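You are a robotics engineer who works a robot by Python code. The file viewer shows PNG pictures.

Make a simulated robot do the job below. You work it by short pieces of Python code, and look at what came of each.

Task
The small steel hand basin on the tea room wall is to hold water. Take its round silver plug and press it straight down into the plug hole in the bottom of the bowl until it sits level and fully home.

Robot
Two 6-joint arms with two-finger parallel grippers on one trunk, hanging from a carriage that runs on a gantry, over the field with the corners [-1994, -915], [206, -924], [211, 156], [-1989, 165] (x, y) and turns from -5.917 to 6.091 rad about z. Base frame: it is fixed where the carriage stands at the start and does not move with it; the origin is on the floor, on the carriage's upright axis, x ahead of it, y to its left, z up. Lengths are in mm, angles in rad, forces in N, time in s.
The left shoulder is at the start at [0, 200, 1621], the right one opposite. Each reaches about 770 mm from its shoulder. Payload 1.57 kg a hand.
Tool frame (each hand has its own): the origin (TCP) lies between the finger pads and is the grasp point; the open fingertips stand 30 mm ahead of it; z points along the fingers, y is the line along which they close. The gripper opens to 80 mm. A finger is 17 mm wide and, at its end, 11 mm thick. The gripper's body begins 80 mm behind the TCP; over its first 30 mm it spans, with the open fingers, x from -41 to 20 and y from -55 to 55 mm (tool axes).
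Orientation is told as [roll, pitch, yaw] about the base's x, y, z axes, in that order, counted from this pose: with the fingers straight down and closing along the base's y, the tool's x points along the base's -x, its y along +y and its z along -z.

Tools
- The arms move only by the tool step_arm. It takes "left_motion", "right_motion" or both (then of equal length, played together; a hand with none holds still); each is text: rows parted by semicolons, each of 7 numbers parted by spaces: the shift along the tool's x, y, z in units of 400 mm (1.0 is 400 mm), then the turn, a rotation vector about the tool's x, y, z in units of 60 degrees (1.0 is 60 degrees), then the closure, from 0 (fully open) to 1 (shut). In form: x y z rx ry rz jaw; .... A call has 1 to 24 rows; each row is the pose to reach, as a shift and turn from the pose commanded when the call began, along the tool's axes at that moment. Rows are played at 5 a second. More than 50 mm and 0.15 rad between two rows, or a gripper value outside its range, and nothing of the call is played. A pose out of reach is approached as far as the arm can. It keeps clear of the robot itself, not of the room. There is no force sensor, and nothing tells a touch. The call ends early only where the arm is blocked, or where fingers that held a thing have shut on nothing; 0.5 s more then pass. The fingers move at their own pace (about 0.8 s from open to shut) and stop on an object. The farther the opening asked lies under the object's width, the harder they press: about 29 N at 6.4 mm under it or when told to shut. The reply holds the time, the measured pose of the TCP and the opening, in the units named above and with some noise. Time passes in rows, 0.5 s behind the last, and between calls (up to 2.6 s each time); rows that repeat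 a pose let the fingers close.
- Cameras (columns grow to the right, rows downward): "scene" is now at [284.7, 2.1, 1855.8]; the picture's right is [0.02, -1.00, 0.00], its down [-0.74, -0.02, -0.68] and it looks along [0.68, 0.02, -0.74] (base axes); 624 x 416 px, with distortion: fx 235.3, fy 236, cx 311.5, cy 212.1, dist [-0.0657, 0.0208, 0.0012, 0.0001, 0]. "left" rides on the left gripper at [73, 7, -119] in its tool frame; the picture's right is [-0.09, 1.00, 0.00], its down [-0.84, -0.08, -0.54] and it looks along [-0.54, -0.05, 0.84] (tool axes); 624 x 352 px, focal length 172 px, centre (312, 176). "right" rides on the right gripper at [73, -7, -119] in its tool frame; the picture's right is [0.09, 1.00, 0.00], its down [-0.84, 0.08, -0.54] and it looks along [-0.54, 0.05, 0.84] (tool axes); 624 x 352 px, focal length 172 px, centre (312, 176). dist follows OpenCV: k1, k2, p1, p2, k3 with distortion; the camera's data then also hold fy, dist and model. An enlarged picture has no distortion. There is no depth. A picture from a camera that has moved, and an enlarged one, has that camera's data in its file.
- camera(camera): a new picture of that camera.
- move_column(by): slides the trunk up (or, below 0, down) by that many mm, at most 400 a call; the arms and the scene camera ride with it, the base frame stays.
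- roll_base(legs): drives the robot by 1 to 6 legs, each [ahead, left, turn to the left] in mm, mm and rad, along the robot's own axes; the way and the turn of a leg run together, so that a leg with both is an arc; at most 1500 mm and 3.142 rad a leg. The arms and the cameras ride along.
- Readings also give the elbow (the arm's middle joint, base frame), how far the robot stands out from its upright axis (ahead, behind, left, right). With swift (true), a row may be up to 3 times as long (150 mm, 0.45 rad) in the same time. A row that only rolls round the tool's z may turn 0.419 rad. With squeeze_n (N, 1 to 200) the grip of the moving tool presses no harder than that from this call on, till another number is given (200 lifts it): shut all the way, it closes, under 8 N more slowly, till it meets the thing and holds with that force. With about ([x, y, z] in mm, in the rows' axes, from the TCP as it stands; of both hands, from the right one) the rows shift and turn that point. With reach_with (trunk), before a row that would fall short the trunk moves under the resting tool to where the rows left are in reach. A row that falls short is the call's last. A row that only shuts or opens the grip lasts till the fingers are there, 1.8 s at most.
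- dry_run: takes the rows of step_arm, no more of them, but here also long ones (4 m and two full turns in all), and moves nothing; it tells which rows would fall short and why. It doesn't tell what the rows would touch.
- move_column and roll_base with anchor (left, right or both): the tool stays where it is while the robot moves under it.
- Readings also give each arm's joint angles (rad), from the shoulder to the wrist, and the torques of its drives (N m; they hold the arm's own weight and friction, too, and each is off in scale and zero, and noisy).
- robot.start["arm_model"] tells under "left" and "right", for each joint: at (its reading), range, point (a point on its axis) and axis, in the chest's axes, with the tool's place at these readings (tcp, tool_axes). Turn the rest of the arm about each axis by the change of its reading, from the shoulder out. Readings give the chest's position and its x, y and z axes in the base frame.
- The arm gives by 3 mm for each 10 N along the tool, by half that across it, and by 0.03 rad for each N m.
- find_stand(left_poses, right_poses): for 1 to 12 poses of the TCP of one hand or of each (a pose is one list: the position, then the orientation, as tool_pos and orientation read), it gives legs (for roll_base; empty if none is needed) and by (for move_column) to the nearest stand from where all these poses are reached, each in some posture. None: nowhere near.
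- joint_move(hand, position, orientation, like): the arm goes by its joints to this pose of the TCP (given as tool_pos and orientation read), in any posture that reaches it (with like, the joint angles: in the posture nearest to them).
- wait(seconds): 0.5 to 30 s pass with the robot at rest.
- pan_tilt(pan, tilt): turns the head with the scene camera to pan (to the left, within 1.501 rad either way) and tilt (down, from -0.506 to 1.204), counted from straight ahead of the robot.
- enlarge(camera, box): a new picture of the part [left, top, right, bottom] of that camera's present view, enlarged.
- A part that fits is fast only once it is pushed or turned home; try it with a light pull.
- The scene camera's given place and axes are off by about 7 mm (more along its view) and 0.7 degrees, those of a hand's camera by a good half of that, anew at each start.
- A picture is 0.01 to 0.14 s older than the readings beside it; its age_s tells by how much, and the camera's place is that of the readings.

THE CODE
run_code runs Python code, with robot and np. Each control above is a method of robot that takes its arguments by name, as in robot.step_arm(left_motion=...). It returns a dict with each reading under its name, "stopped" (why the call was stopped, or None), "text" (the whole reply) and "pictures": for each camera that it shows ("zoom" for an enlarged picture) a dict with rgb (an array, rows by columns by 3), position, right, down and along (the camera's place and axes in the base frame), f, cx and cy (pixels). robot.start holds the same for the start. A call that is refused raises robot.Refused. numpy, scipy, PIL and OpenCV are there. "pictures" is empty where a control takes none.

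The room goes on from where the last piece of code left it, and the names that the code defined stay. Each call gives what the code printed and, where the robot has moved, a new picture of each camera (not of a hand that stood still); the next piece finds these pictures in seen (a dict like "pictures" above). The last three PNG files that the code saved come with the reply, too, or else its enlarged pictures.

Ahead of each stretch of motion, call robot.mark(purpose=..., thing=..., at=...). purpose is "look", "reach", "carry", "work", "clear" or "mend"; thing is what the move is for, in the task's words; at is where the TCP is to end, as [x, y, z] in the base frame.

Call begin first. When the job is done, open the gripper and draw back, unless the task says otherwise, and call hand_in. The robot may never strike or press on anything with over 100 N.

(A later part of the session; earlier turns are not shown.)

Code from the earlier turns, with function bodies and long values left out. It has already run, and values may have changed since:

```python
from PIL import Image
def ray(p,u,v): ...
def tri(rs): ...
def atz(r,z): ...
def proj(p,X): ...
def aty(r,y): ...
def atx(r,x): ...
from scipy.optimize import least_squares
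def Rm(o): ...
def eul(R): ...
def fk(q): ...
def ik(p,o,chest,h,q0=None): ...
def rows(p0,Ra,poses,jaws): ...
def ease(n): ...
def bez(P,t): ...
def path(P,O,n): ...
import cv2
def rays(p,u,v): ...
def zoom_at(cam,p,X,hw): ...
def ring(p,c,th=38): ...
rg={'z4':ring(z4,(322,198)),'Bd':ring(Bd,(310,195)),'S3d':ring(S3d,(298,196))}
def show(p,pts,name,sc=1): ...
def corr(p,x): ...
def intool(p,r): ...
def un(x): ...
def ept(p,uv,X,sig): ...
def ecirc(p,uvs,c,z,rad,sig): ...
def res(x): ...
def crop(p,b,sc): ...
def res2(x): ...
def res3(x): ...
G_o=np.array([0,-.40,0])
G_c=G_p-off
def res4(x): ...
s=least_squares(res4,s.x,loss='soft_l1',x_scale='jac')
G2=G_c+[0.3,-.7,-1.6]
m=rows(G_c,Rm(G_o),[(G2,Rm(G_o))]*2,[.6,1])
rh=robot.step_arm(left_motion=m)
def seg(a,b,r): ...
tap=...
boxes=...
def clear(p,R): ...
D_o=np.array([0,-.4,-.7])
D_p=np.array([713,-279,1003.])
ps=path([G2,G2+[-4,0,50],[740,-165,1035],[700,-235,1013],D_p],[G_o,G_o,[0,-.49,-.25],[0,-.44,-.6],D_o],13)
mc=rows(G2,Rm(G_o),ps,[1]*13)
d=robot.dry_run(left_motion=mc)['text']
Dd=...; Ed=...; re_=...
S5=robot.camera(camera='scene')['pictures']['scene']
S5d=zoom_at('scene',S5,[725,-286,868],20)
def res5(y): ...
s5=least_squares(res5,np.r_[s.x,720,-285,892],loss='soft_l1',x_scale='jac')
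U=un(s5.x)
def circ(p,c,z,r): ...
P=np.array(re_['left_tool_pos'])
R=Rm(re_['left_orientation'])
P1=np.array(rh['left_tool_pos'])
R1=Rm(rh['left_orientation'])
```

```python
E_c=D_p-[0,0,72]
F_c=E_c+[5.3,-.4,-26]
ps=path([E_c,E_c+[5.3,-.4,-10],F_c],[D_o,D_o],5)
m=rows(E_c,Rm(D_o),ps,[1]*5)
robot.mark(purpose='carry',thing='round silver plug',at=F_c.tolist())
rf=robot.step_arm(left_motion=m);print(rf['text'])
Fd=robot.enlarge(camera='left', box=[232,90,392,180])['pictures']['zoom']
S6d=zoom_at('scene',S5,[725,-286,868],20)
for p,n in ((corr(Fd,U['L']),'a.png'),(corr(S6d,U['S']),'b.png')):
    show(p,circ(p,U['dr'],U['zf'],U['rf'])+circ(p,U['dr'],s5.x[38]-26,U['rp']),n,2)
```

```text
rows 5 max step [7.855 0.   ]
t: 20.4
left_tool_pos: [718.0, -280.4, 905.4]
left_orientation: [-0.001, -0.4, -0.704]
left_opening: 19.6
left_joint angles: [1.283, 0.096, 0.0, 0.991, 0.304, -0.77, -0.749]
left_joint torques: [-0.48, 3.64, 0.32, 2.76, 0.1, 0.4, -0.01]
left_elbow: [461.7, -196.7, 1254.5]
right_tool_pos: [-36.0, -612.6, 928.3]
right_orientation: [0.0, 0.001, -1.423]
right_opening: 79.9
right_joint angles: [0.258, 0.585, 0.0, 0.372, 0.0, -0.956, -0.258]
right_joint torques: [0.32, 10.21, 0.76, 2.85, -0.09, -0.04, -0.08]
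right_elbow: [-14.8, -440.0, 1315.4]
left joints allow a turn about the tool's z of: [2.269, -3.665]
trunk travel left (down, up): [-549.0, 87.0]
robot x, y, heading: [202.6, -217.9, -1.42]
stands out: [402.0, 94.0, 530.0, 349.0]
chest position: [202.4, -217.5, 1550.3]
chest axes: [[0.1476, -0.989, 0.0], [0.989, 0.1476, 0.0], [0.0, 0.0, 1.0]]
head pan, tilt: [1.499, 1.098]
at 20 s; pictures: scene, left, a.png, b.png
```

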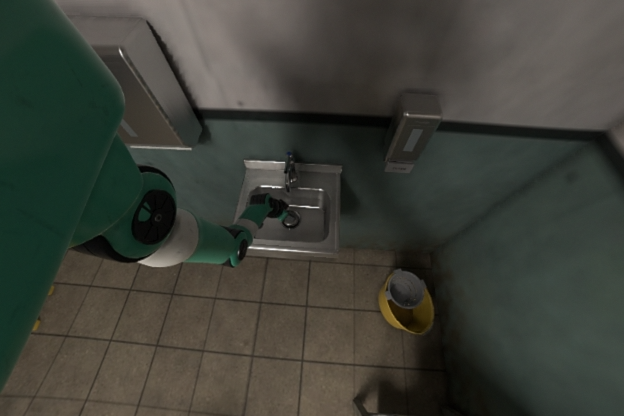

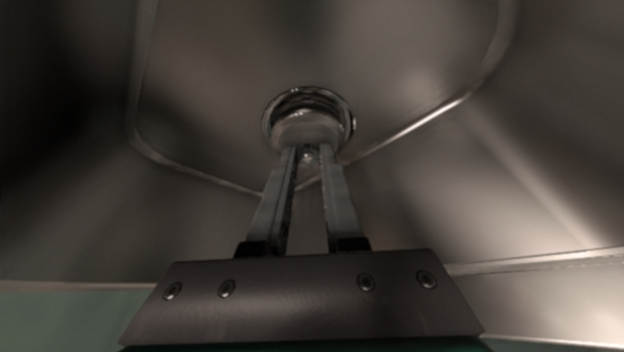

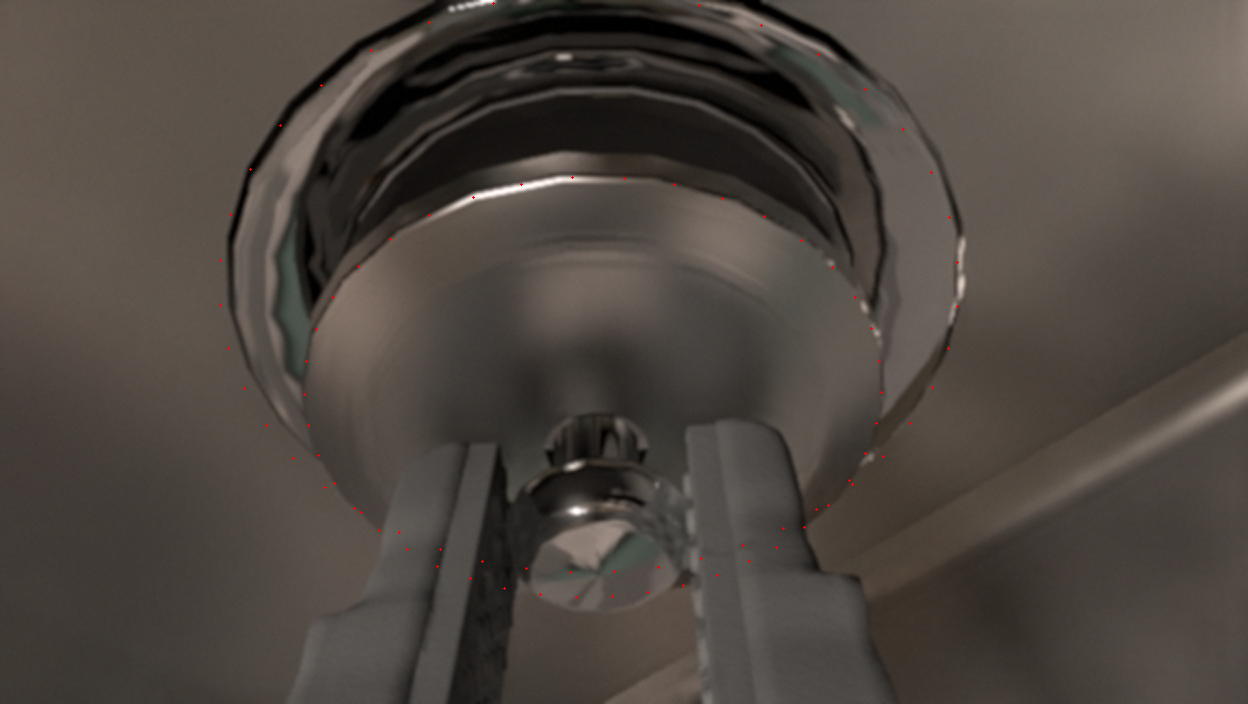

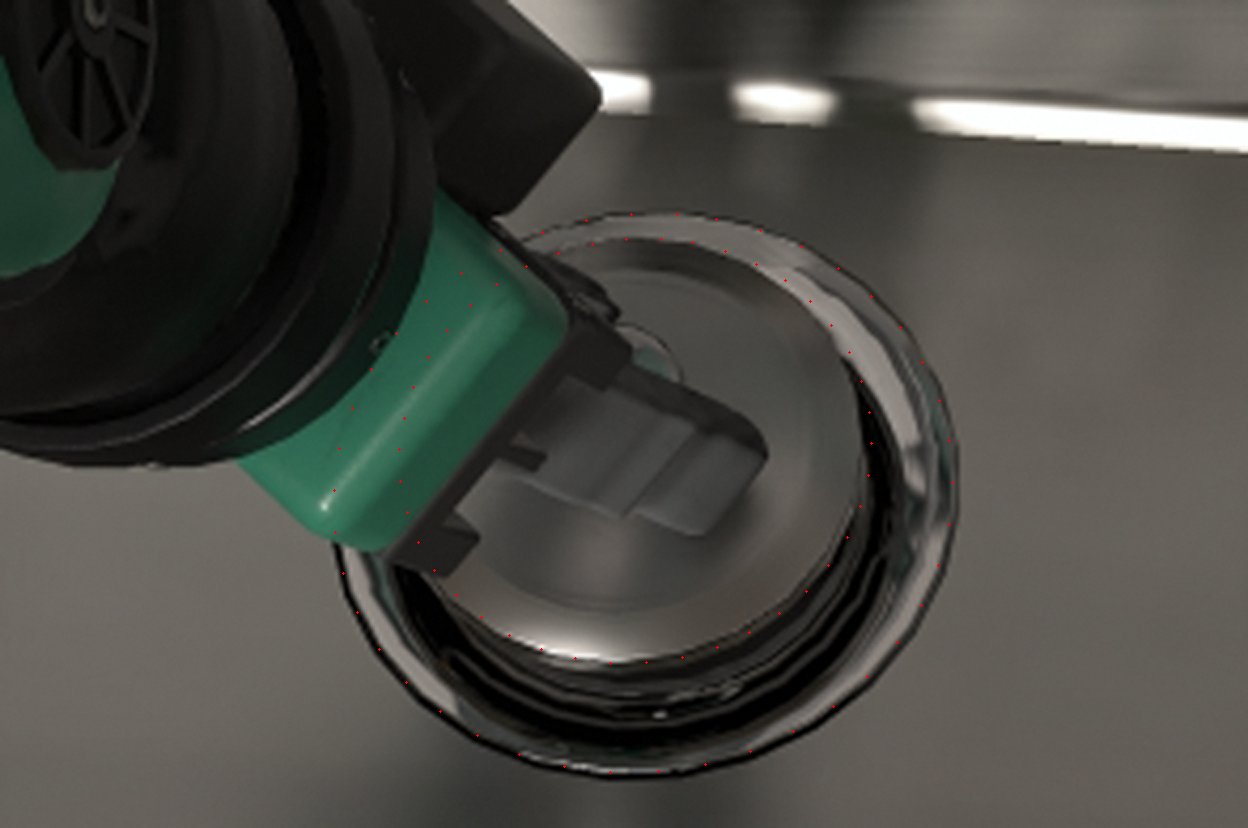

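```python
h=lambda L:[(u/2-.25,v/2-.25) for u,v in L]
fl_h=h([(228,270),(965,270),(285,110),(355,42),(825,40),(895,100),(270,410),(925,395),(945,180),(245,175)])
pl_h=h([(303,400),(886,390),(600,177),(400,232),(790,232),(345,495),(840,490)])
fl_s=h([(660,211),(959,490),(630,779),(343,580),(850,275),(860,690),(440,714)])
pl_s=h([(650,238),(863,450),(610,664),(800,295),(790,605),(480,620)])
def loc(y,ph,psn,fl_h,pl_h,fl_s,pl_s):
    d=y[:3];p=d+y[3:6];a=corr(ph,U['L']);b=corr(psn,U['S']+np.r_[y[6:8],0,0,0,0])
    return np.r_[ecirc(a,fl_h,d[:2],d[2],y[8],.1),ecirc(a,pl_h,p[:2],p[2],y[9],.1),3*ecirc(b,fl_s,d[:2],d[2],y[8],.1),3*ecirc(b,pl_s,p[:2],p[2],y[9],.1),y[6:8]/3]
sl=least_squares(loc,np.r_[725,-286,853,0,0,14,0,0,45,34],args=(Fd,S6d,fl_h,pl_h,fl_s,pl_s))
print(sl.x,np.sqrt(np.diag(np.linalg.inv(sl.jac.T@sl.jac))),sl.fun.round(1))
def jac(q):
    J=[]
    for i in range(7):
        d=np.zeros(7);d[i]=1e-4;J.append((fk(q+d)[0]-fk(q-d)[0])/2e-4/1000)
    return np.array(J)
print(jac(np.array(rf['left_joint angles'])))
print(robot.dry_run(left_motion=rows(F_c,Rm(D_o),[(F_c-[0,0,d],Rm(D_o)) for d in (10,20,30)],[1]*3))['text'])
```

```text
[ 726.198 -286.458  850.511   -1.474    0.564   17.161    0.225    0.011
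   45.596   33.816] [0.43  0.41  0.769 0.329 0.27  0.623 0.56  0.201 0.191 0.161] [-0.7  0.6  0.4  1.3 -0.2 -0.5 -0.1  0.  -0.5  0.3  0.4  1.4 -0.6 -0.3
 -0.7 -0.5 -0.9  0.6  0.3  0.3 -0.1 -0.3 -0.7 -0.7  0.1 -1.1  0.5  0.4
  1.2  0.1  0.1  0. ]
[[-0.302  0.138  0.   ]
 [ 0.183  0.618  0.328]
 [ 0.     0.     0.   ]
 [ 0.098  0.332  0.266]
 [ 0.15  -0.022  0.042]
 [ 0.013  0.215  0.064]
 [-0.     0.    -0.   ]]
rows 3 max step [10.  0.]
every row is in reach
at 20 s; pictures: scene
```

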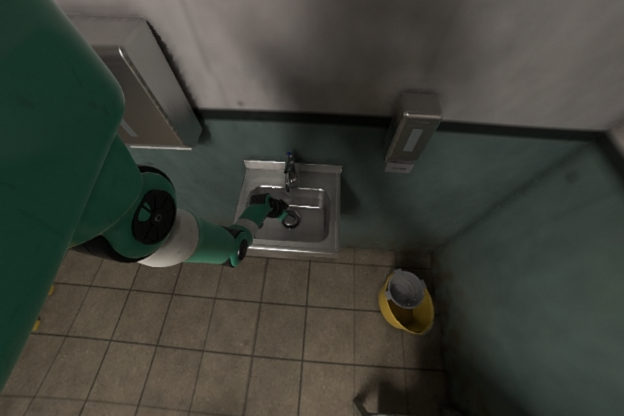

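```python
K_c=F_c+[1.2,-.5,-19]
ps=[(F_c+[1.2,-.5,-d],Rm(D_o)) for d in (3,7,10.5,13.5,16.5,19)]
robot.mark(purpose='work',thing='round silver plug into the plug hole',at=[719,-281,891])
rk=robot.step_arm(left_motion=rows(F_c,Rm(D_o),ps,[1]*6));print(rk['text'])
Kd=robot.enlarge(camera='left', box=[232,90,392,180])['pictures']['zoom']
S7d=zoom_at('scene',S5,[725,-286,868],20)
show(Kd,[],'a.png',2);show(S7d,[],'b.png',2);
```

```text
rows 6 max step [4. 0.]
t: 21.9
left_tool_pos: [719.9, -280.2, 890.4]
left_orientation: [-0.003, -0.403, -0.703]
left_opening: 19.7
left_joint angles: [1.285, 0.155, 0.0, 0.82, 0.351, -0.663, -0.81]
left_joint torques: [0.32, 2.64, 0.36, 0.93, -0.3, 0.59, -0.06]
left_elbow: [482.7, -200.7, 1258.0]
right_tool_pos: [-35.9, -612.4, 928.3]
right_orientation: [0.0, 0.001, -1.423]
right_opening: 79.9
right_joint angles: [0.258, 0.585, 0.0, 0.37, 0.0, -0.955, -0.258]
right_joint torques: [0.34, 10.1, 1.05, 3.2, -0.07, -0.13, -0.05]
right_elbow: [-19.1, -439.8, 1318.2]
left joints allow a turn about the tool's z of: [2.094, -3.84]
trunk travel left (down, up): [-549.0, 87.0]
robot x, y, heading: [202.5, -218.0, -1.42]
stands out: [401.0, 94.0, 531.0, 348.0]
chest position: [202.4, -217.6, 1550.6]
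chest axes: [[0.1475, -0.9891, 0.0001], [0.9891, 0.1475, 0.0001], [-0.0001, 0.0001, 1.0]]
head pan, tilt: [1.499, 1.098]
at 22 s; pictures: scene, left, a.png, b.png
```

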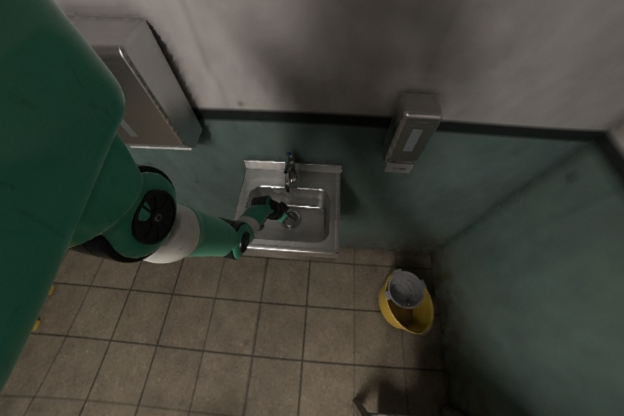

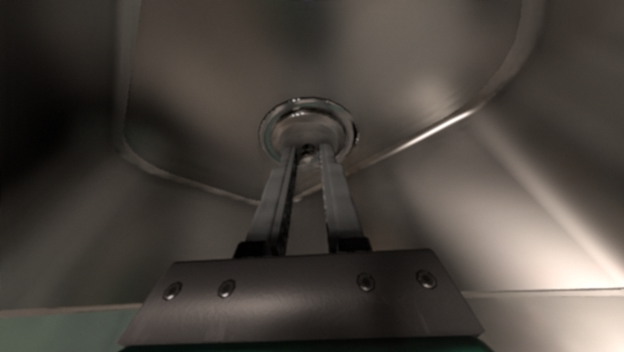

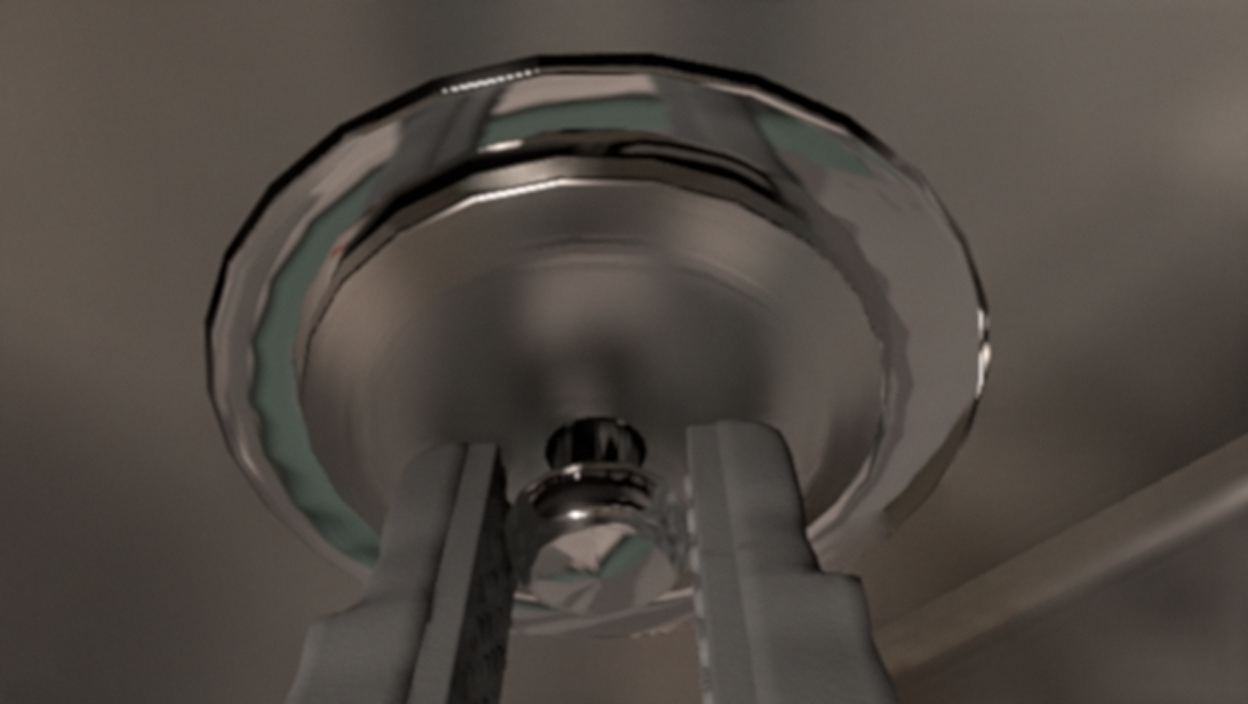

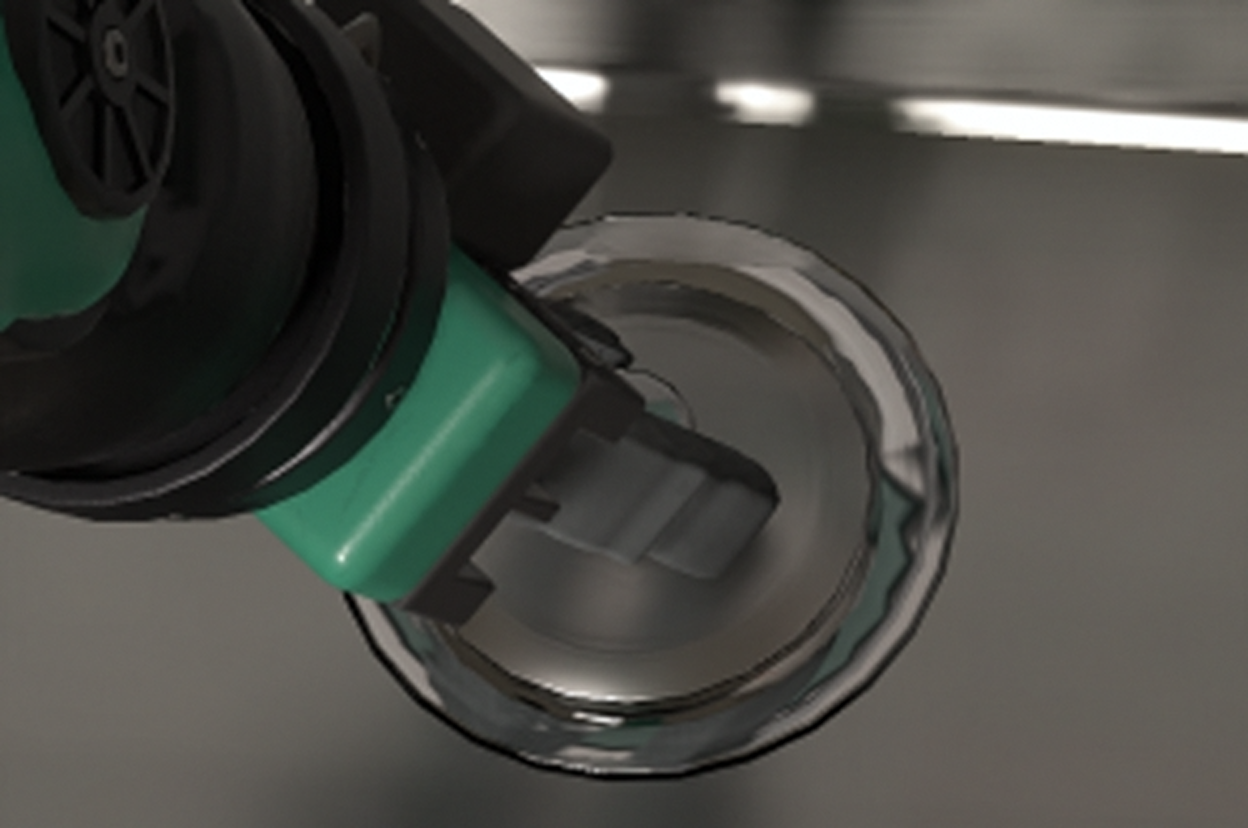

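```python
M_c=K_c+[0,0,-8]
robot.mark(purpose='work',thing='round silver plug into the plug hole',at=[720,-280,888])
rm=robot.step_arm(left_motion=rows(K_c,Rm(D_o),[(K_c-[0,0,d],Rm(D_o)) for d in (3,6,8)],[1]*3));print(rm['text'])
Md=robot.enlarge(camera='left', box=[232,90,392,180])['pictures']['zoom']
S8d=zoom_at('scene',S5,[725,-286,868],20)
show(Md,[],'a.png',2);show(S8d,[],'b.png',2);
```

```text
rows 3 max step [3. 0.]
t: 23.1
left_tool_pos: [721.3, -280.1, 887.2]
left_orientation: [-0.002, -0.405, -0.703]
left_opening: 19.6
left_joint angles: [1.29, 0.164, 0.0, 0.801, 0.361, -0.653, -0.824]
left_joint torques: [-0.4, 3.38, 0.34, 2.1, 0.09, 0.2, -0.05]
left_elbow: [481.8, -199.7, 1254.2]
right_tool_pos: [-36.5, -612.0, 927.8]
right_orientation: [0.0, 0.001, -1.423]
right_opening: 79.9
right_joint angles: [0.258, 0.586, 0.0, 0.372, 0.0, -0.958, -0.258]
right_joint torques: [0.17, 10.7, 0.98, 3.51, -0.11, -0.11, -0.12]
right_elbow: [-14.8, -440.1, 1317.2]
left joints allow a turn about the tool's z of: [2.094, -3.84]
trunk travel left (down, up): [-550.0, 86.0]
robot x, y, heading: [202.8, -217.9, -1.42]
stands out: [402.0, 94.0, 532.0, 349.0]
chest position: [202.5, -218.2, 1547.4]
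chest axes: [[0.1477, -0.989, 0.0001], [0.989, 0.1477, 0.0001], [-0.0001, 0.0001, 1.0]]
head pan, tilt: [1.499, 1.098]
stopped in row 3 (left hand): the arm was blocked; the commanded pose is now the measured one
at 23 s; pictures: scene, a.png, b.png
```

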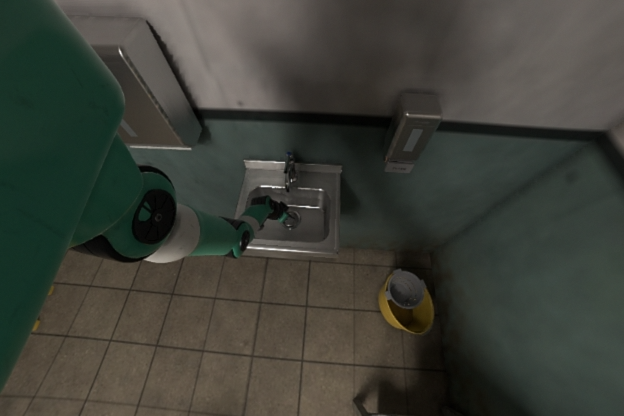

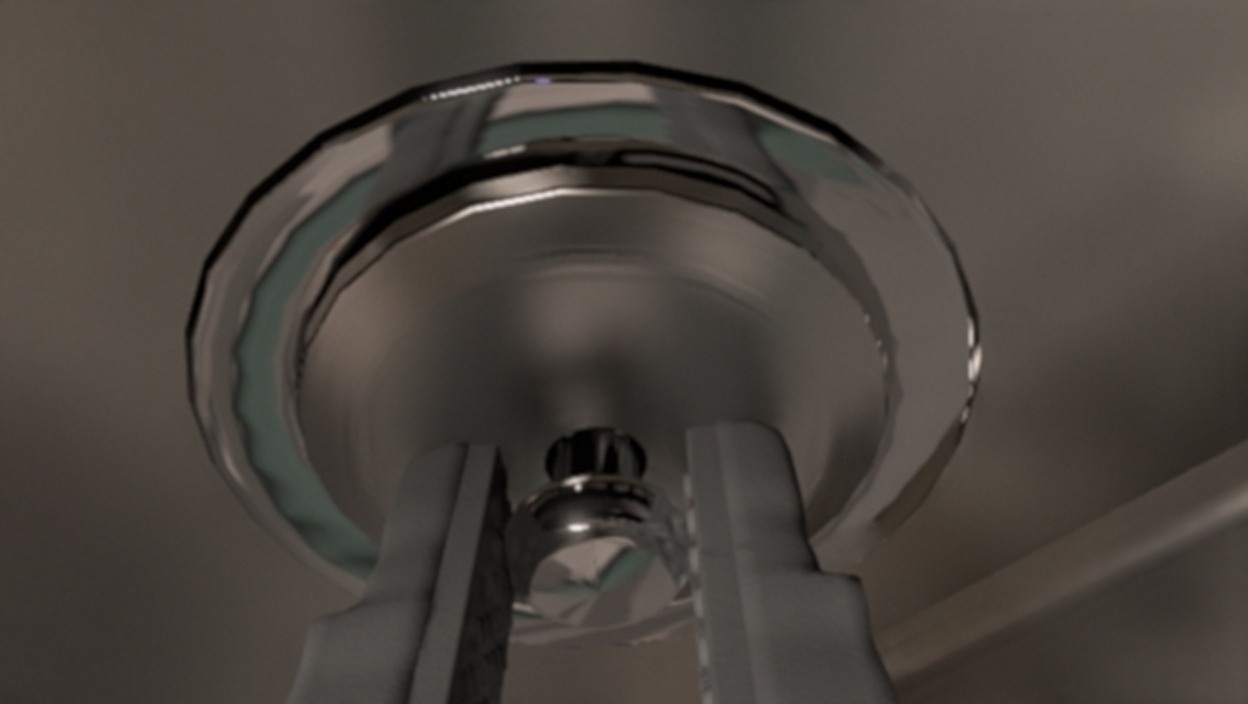

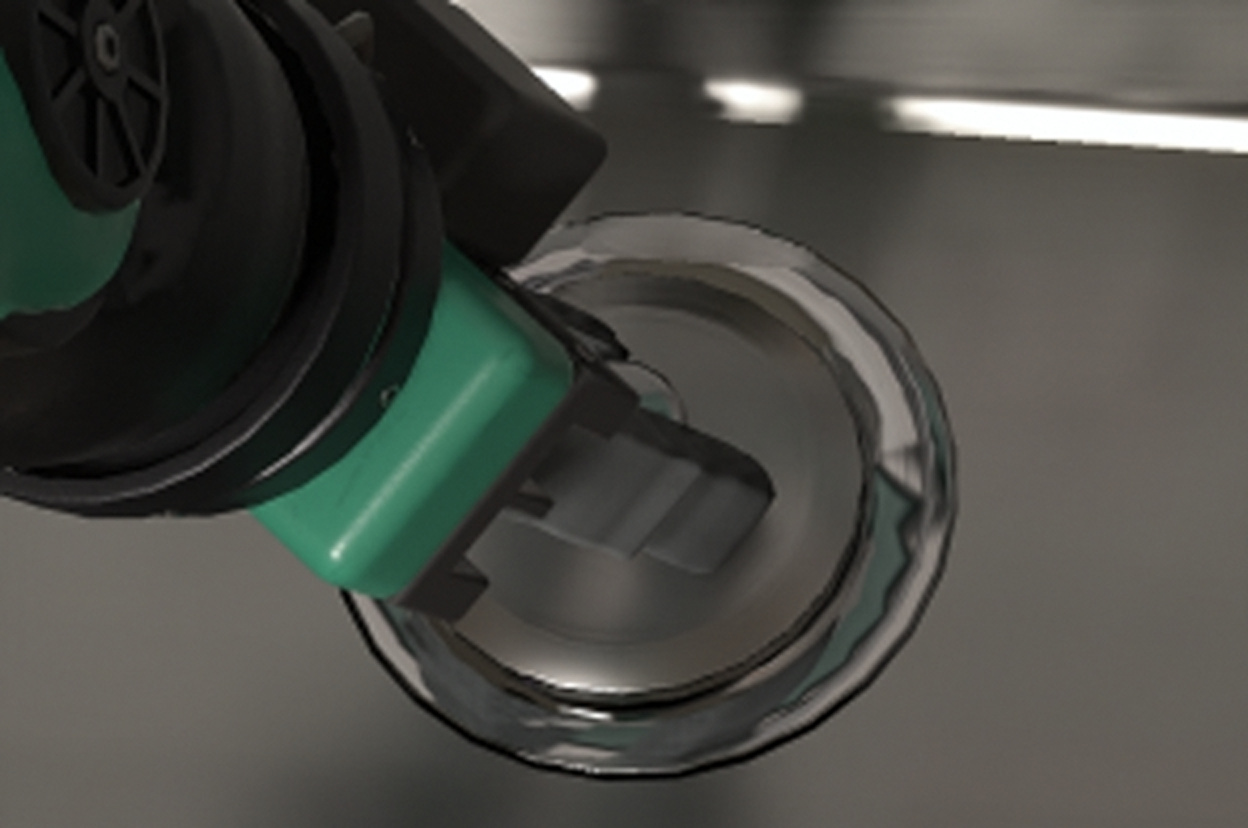

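```python
def fit(ph,psn,a,b,c,d):
    f=lambda y:np.r_[loc(y,ph,psn,h(a),h(b),h(c),h(d)),(y[8]-45.6)/.1,(y[9]-33.82)/.1]
    r=least_squares(f,np.r_[725,-286,851,0,0,4,0,0,45.6,33.8]);print(r.x,round(r.cost,1));return r
fit(Kd,S7d,[(204,340),(990,330),(640,54),(540,54),(270,185),(920,175),(250,485),(950,470)],[(301,400),(886,390),(600,179),(400,234),(790,232),(345,497),(840,490)],fl_s,[(660,280),(872,490),(620,706),(815,340),(800,645),(480,655)])
fit(Md,S8d,[(184,340),(981,345),(620,61),(520,63),(255,190),(905,178),(232,490),(940,475)],[(299,400),(889,395),(600,188),(400,241),(790,240),(345,510),(840,503)],[(660,211),(957,490),(630,780),(341,585),(848,275),(858,690),(438,714)],[(655,273),(865,485),(612,700),(808,333),(793,638),(474,649)])
for k in range(3):
    r=robot.camera(camera='left');print(r.get('left_tool_pos'),r.get('left_joint torques'))
Mz=robot.enlarge(camera='left', box=[255,92,365,154])['pictures']['zoom']
Image.fromarray(np.clip(Mz['rgb']*1.6,0,255).astype('uint8')).resize((1248,704),Image.BICUBIC).save('a.png')
```

```text
[ 724.104 -282.678  856.701    5.976  -10.81   -13.637   11.99     3.048
   45.459   34.943] 3547.0
[ 727.462 -287.153  851.046    0.186    0.924    2.386    1.311   -1.358
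   45.627   33.857] 10.1
None None
None None
None None
at 23 s; pictures: a.png
```

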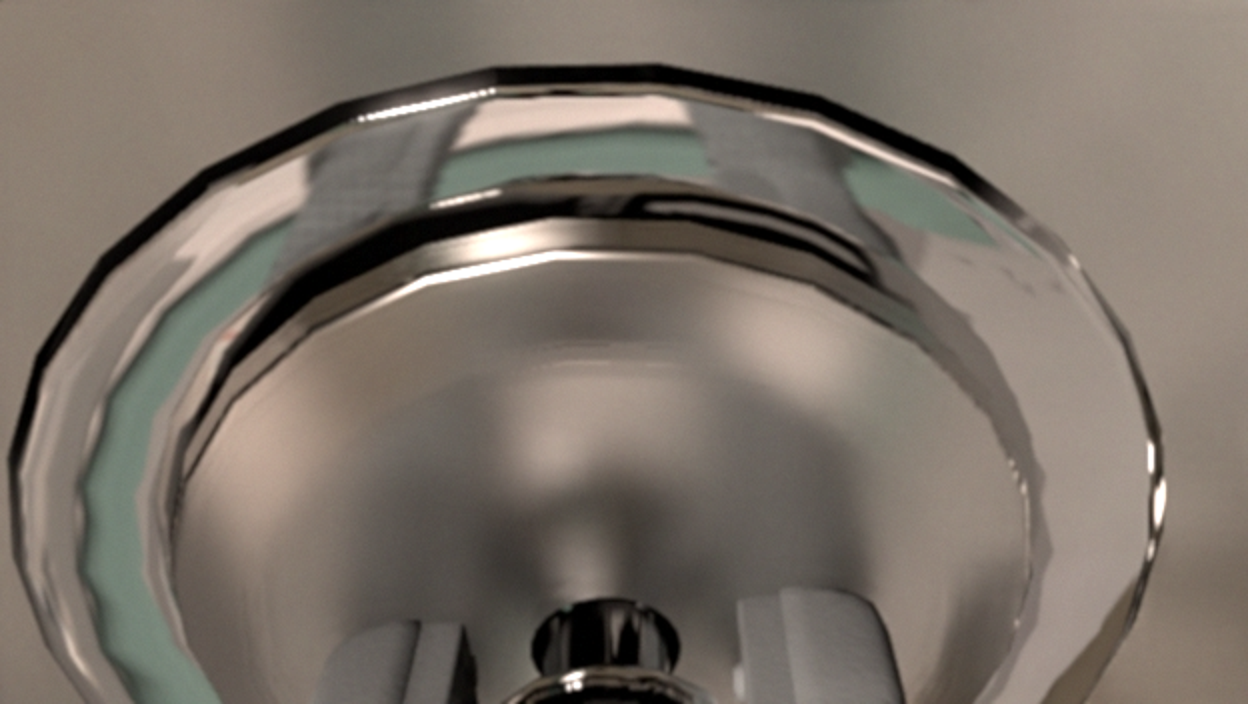

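```python
N0=np.array(rm['left_tool_pos']);N_o=np.array(rm['left_orientation'])
robot.mark(purpose='work',thing='round silver plug',at=(N0+[0,0,3]).tolist())
rn=robot.step_arm(left_motion=rows(N0,Rm(N_o),[(N0+[0,0,d],Rm(N_o)) for d in (1.6,3.2)],[1]*2));print(rn['text'])
Nd=robot.enlarge(camera='left', box=[232,90,392,180])['pictures']['zoom']
S9d=zoom_at('scene',S5,[725,-286,868],20)
show(Nd,[],'a.png',2);show(S9d,[],'b.png',2);
```

```text
rows 2 max step [1.6 0. ]
t: 24.0
left_tool_pos: [720.8, -279.6, 891.2]
left_orientation: [-0.003, -0.403, -0.703]
left_opening: 19.6
left_joint angles: [1.29, 0.157, 0.0, 0.829, 0.353, -0.674, -0.813]
left_joint torques: [-0.13, 3.47, 0.32, 2.96, 0.08, 0.22, 0.04]
left_elbow: [477.0, -197.2, 1255.9]
right_tool_pos: [-36.6, -613.9, 928.2]
right_orientation: [0.0, 0.001, -1.423]
right_opening: 79.9
right_joint angles: [0.258, 0.586, 0.0, 0.37, 0.0, -0.956, -0.258]
right_joint torques: [0.54, 10.33, 1.12, 3.23, -0.07, -0.05, -0.12]
right_elbow: [-17.9, -441.8, 1315.9]
left joints allow a turn about the tool's z of: [2.094, -3.84]
trunk travel left (down, up): [-550.0, 86.0]
robot x, y, heading: [202.6, -217.9, -1.42]
stands out: [402.0, 94.0, 533.0, 349.0]
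chest position: [201.4, -218.2, 1549.5]
chest axes: [[0.1476, -0.989, 0.0], [0.989, 0.1476, 0.0], [0.0, 0.0, 1.0]]
head pan, tilt: [1.499, 1.098]
at 24 s; pictures: scene, left, a.png, b.png
```

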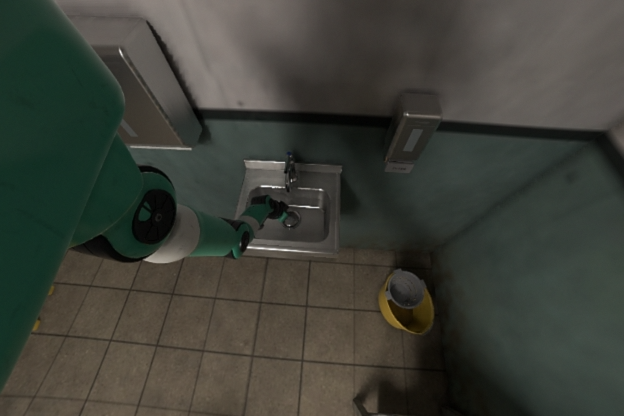

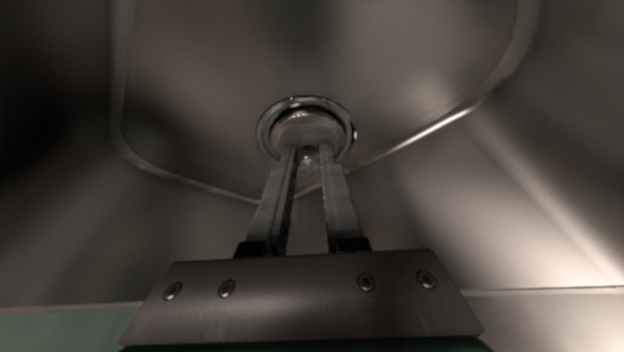

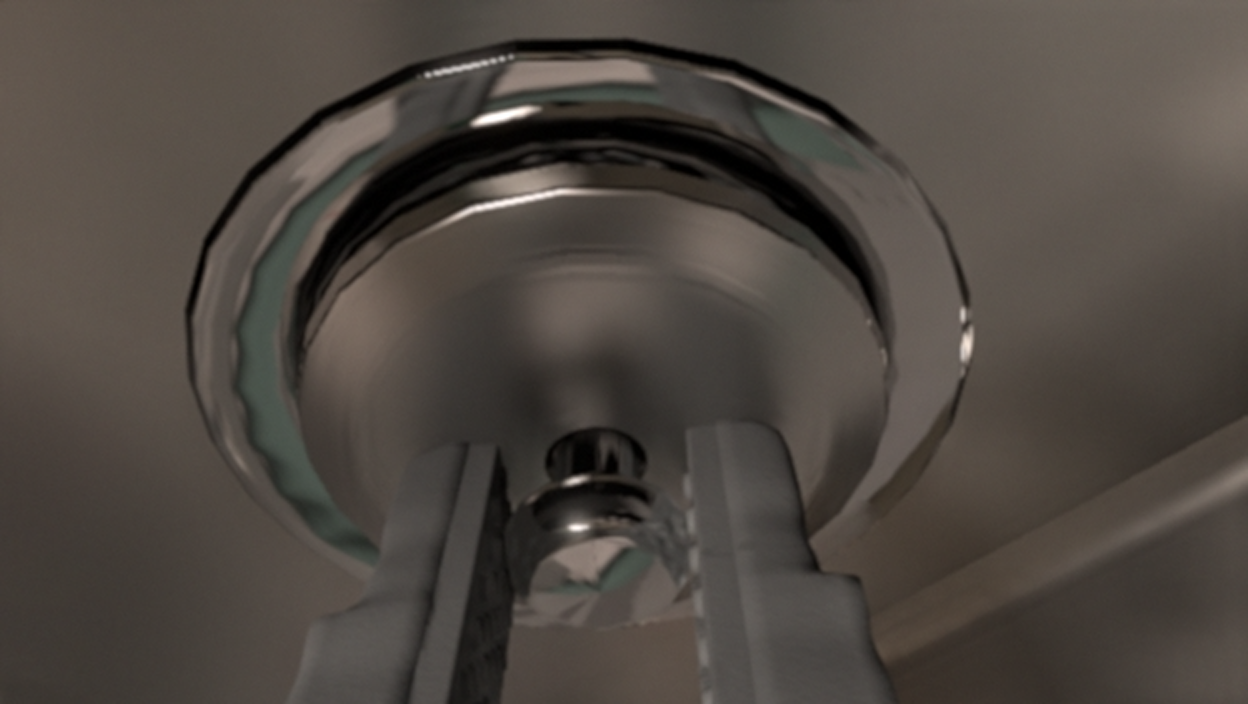

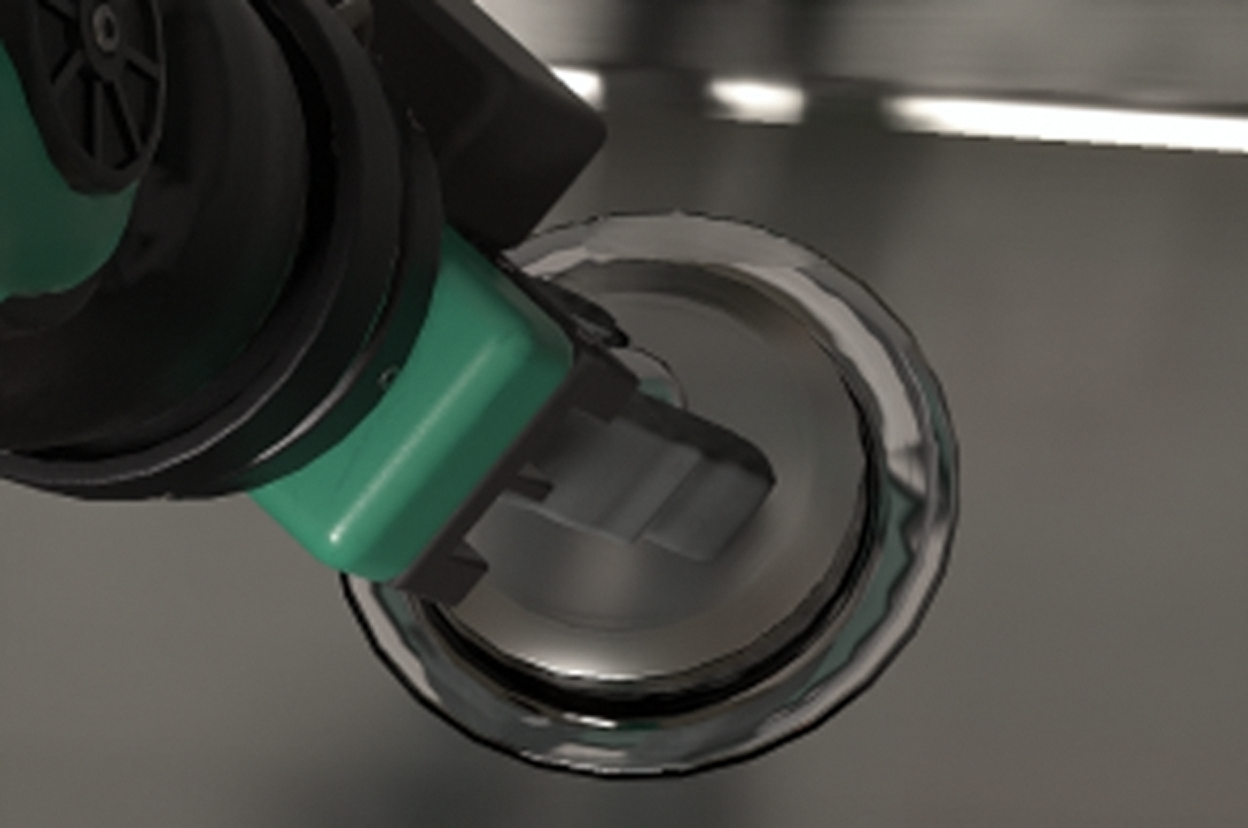

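```python
FS=[(660,211),(959,490),(630,779),(343,580),(850,275),(860,690),(440,714)]
fit(Kd,S7d,[(204,340),(990,330),(640,54),(540,54),(270,185),(920,175),(250,485),(950,470)],[(301,400),(886,390),(600,179),(400,234),(790,232),(345,497),(840,490)],FS,[(660,280),(872,490),(620,706),(815,340),(800,645),(480,655)])
rN=fit(Nd,S9d,[(185,320),(974,325),(620,39),(515,41),(250,172),(900,162),(232,470),(935,455)],[(299,400),(889,395),(600,188),(400,241),(790,240),(345,510),(840,503)],FS,[(655,260),(866,470),(612,685),(808,319),(793,623),(474,634)])
# tilt: knob top against stem foot and rim, in the hand camera
def axis_off(p,c,stem,top):
    p=corr(p,U['L'])
    return (atz(ray(p,*stem),c[2]+U['zs']-U['zd'])-c)[:2],(atz(ray(p,*top),c[2]+U['zt']-U['zd'])-c)[:2]
print(axis_off(Nd,rN.x[:3]+rN.x[3:6],*h([(597,461),(603,582)])))
```

```text
[ 725.775 -286.09   850.951   -1.072   -0.038    2.441   -0.403    0.492
   45.634   33.831] 9.0
[ 726.545 -287.186  850.581    0.714    0.987    5.497    1.059   -0.233
   45.622   33.837] 6.2
(array([ 0.308, -0.073]), array([ 1.377, -0.731]))
at 24 s; pictures: none, as the robot has not moved
```

```python
N1=N0+[0,0,3.2]
cx,cy=-.75,-1.0
W=[(0,0,8),(cx,cy,15),(cx,cy,9),(cx,cy,2),(cx,cy,-3),(cx-.6,cy-.3,-11),(cx-1.2,cy-.6,-19),(cx-1.2,cy-.6,-19)]
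m=rows(N1,Rm(N_o),[(N1+w,Rm(N_o)) for w in W],[1]*len(W))
d=robot.dry_run(left_motion=m)['text'];print(d)
robot.mark(purpose='work',thing='round silver plug into the plug hole',at=[720,-281,887])
ro=robot.step_arm(left_motion=m);print(ro['text'])
Od=robot.enlarge(camera='left', box=[232,90,392,180])['pictures']['zoom']
S10d=zoom_at('scene',S5,[725,-286,868],20)
show(Od,[],'a.png',2);show(S10d,[],'b.png',2);
```

```text
rows 8 max step [8.028 0.   ]
every row is in reach
t: 26.1
left_tool_pos: [717.9, -282.0, 887.7]
left_orientation: [-0.002, -0.405, -0.703]
left_opening: 19.6
left_joint angles: [1.283, 0.162, 0.0, 0.798, 0.361, -0.644, -0.82]
left_joint torques: [-0.37, 3.58, 0.29, 2.5, 0.17, 0.19, -0.03]
left_elbow: [479.3, -200.6, 1256.6]
right_tool_pos: [-35.7, -613.0, 928.1]
right_orientation: [0.0, 0.001, -1.423]
right_opening: 79.9
right_joint angles: [0.258, 0.581, 0.0, 0.38, 0.0, -0.962, -0.258]
right_joint torques: [0.38, 10.31, 0.9, 3.71, -0.07, -0.1, -0.14]
right_elbow: [-16.6, -439.1, 1313.5]
left joints allow a turn about the tool's z of: [2.094, -3.84]
trunk travel left (down, up): [-550.0, 86.0]
robot x, y, heading: [202.7, -218.0, -1.42]
stands out: [401.0, 94.0, 531.0, 348.0]
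chest position: [201.5, -218.1, 1550.0]
chest axes: [[0.1476, -0.9891, -0.0002], [0.9891, 0.1476, 0.0001], [0.0, -0.0003, 1.0]]
head pan, tilt: [1.499, 1.098]
stopped in row 8 (left hand): the arm was blocked; the commanded pose is now the measured one
at 26 s; pictures: scene, left, a.png, b.png
```

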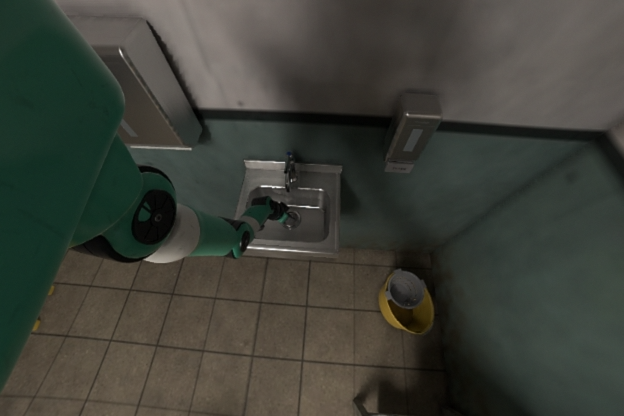

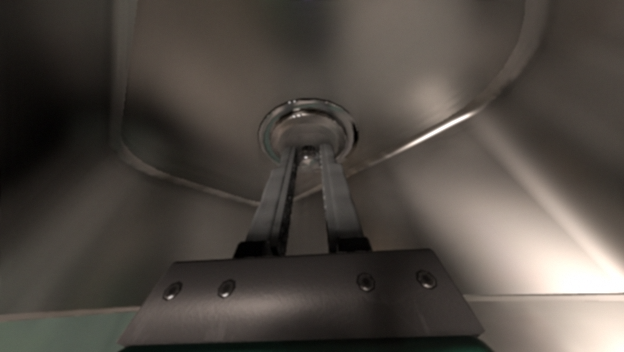

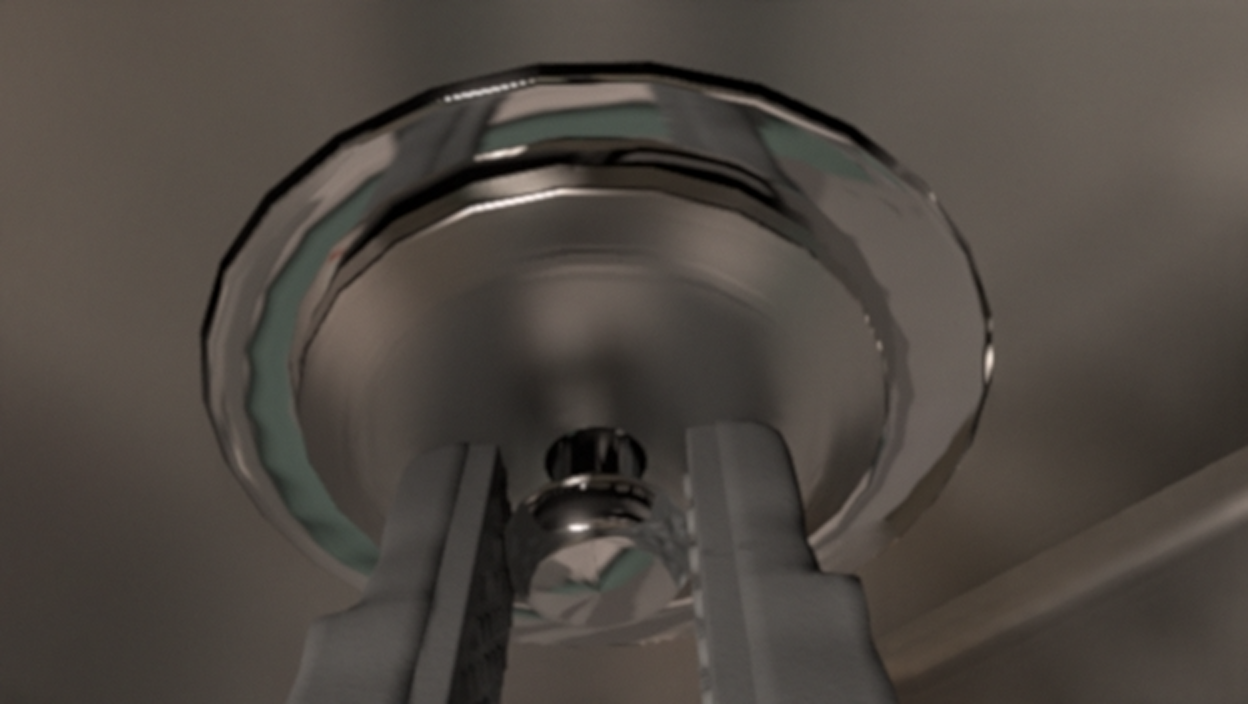

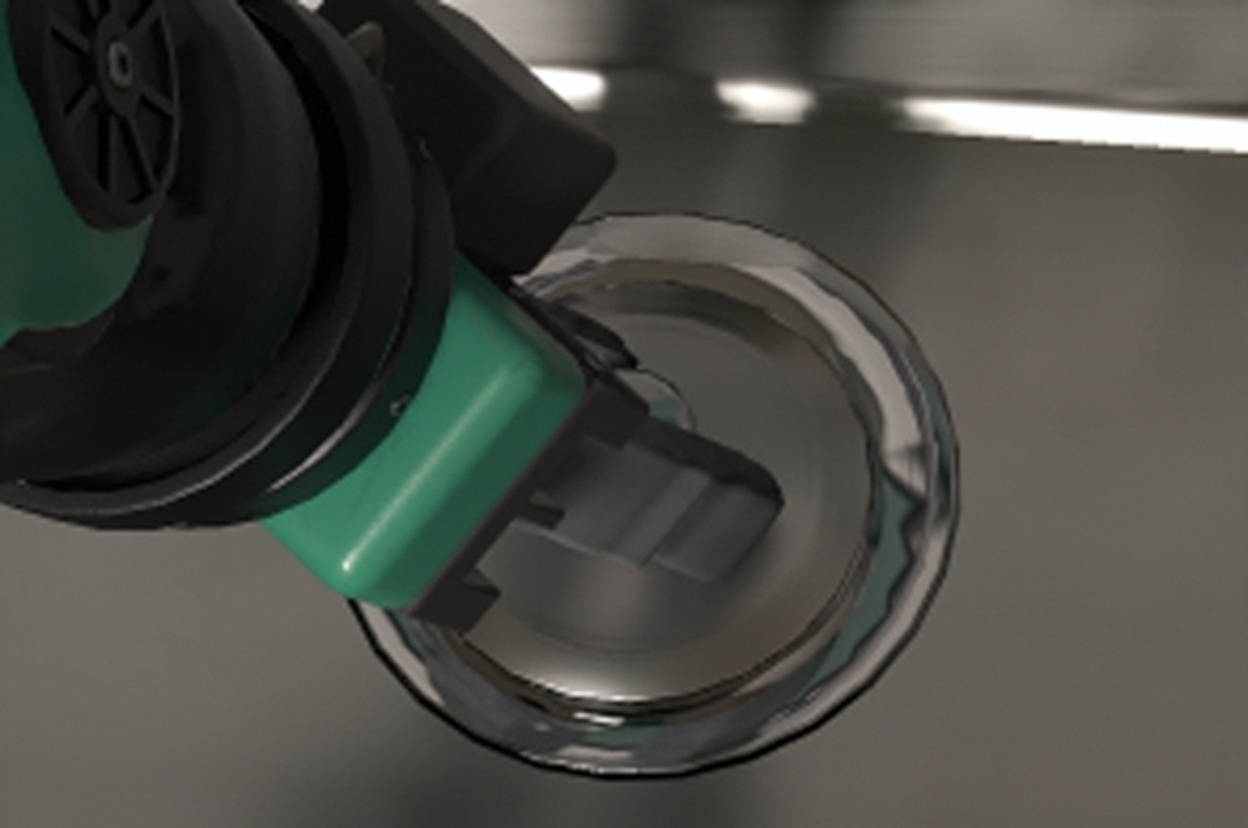

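```python
O0=np.array(ro['left_tool_pos']);O_o=np.array(ro['left_orientation'])
robot.mark(purpose='work',thing='round silver plug',at=(O0+[0,0,1.5]).tolist())
rp=robot.step_arm(left_motion=rows(O0,Rm(O_o),[(O0+[0,0,1.5],Rm(O_o))],[1]));print(rp['text'])
Pd=robot.enlarge(camera='left', box=[232,90,392,180])['pictures']['zoom']
S11d=zoom_at('scene',S5,[725,-286,868],20)
show(Pd,[],'a.png',2);show(S11d,[],'b.png',2);
def shift(a,b,box,m=14):
    g=lambda p:cv2.resize(cv2.cvtColor(p['rgb'],cv2.COLOR_RGB2GRAY),None,fx=4,fy=4,interpolation=cv2.INTER_CUBIC)
    A,B=g(a),g(b);x0,y0,x1,y1=[2*v for v in box];m*=4
    r=cv2.matchTemplate(B[y0-m:y1+m,x0-m:x1+m],A[y0:y1,x0:x1],cv2.TM_CCOEFF_NORMED);_,v,_,l=cv2.minMaxLoc(r)
    return (l[0]-m)/2,(l[1]-m)/2,round(v,2)
print('flange',shift(Od,Pd,(380,50,800,100)),'plug',shift(Od,Pd,(430,185,760,280)),'scene flange',shift(S10d,S11d,(880,330,980,640)),'scene plug',shift(S10d,S11d,(500,620,740,700)))
```

```text
rows 1 max step [1.5 0. ]
t: 26.7
left_tool_pos: [718.6, -283.0, 889.2]
left_orientation: [-0.003, -0.403, -0.703]
left_opening: 19.6
left_joint angles: [1.281, 0.161, 0.0, 0.81, 0.356, -0.656, -0.81]
left_joint torques: [-0.45, 3.42, 0.32, 2.88, 0.08, 0.21, 0.04]
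left_elbow: [480.0, -201.4, 1256.0]
right_tool_pos: [-36.5, -611.9, 927.7]
right_orientation: [0.0, 0.001, -1.423]
right_opening: 79.9
right_joint angles: [0.258, 0.586, 0.0, 0.367, 0.0, -0.953, -0.258]
right_joint torques: [0.29, 9.46, 1.13, 3.35, -0.07, -0.12, -0.05]
right_elbow: [-17.6, -442.3, 1316.0]
left joints allow a turn about the tool's z of: [2.094, -3.84]
trunk travel left (down, up): [-550.0, 86.0]
robot x, y, heading: [202.6, -218.0, -1.42]
stands out: [401.0, 94.0, 531.0, 349.0]
chest position: [201.0, -217.0, 1550.2]
chest axes: [[0.1476, -0.9891, 0.0], [0.9891, 0.1476, 0.0], [0.0, 0.0, 1.0]]
head pan, tilt: [1.499, 1.098]
flange (8.0, -21.5, 0.98) plug (0.0, 0.0, 0.99) scene flange (0.0, 2.0, 0.95) scene plug (5.5, -4.0, 0.97)
at 27 s; pictures: scene, a.png, b.png
```

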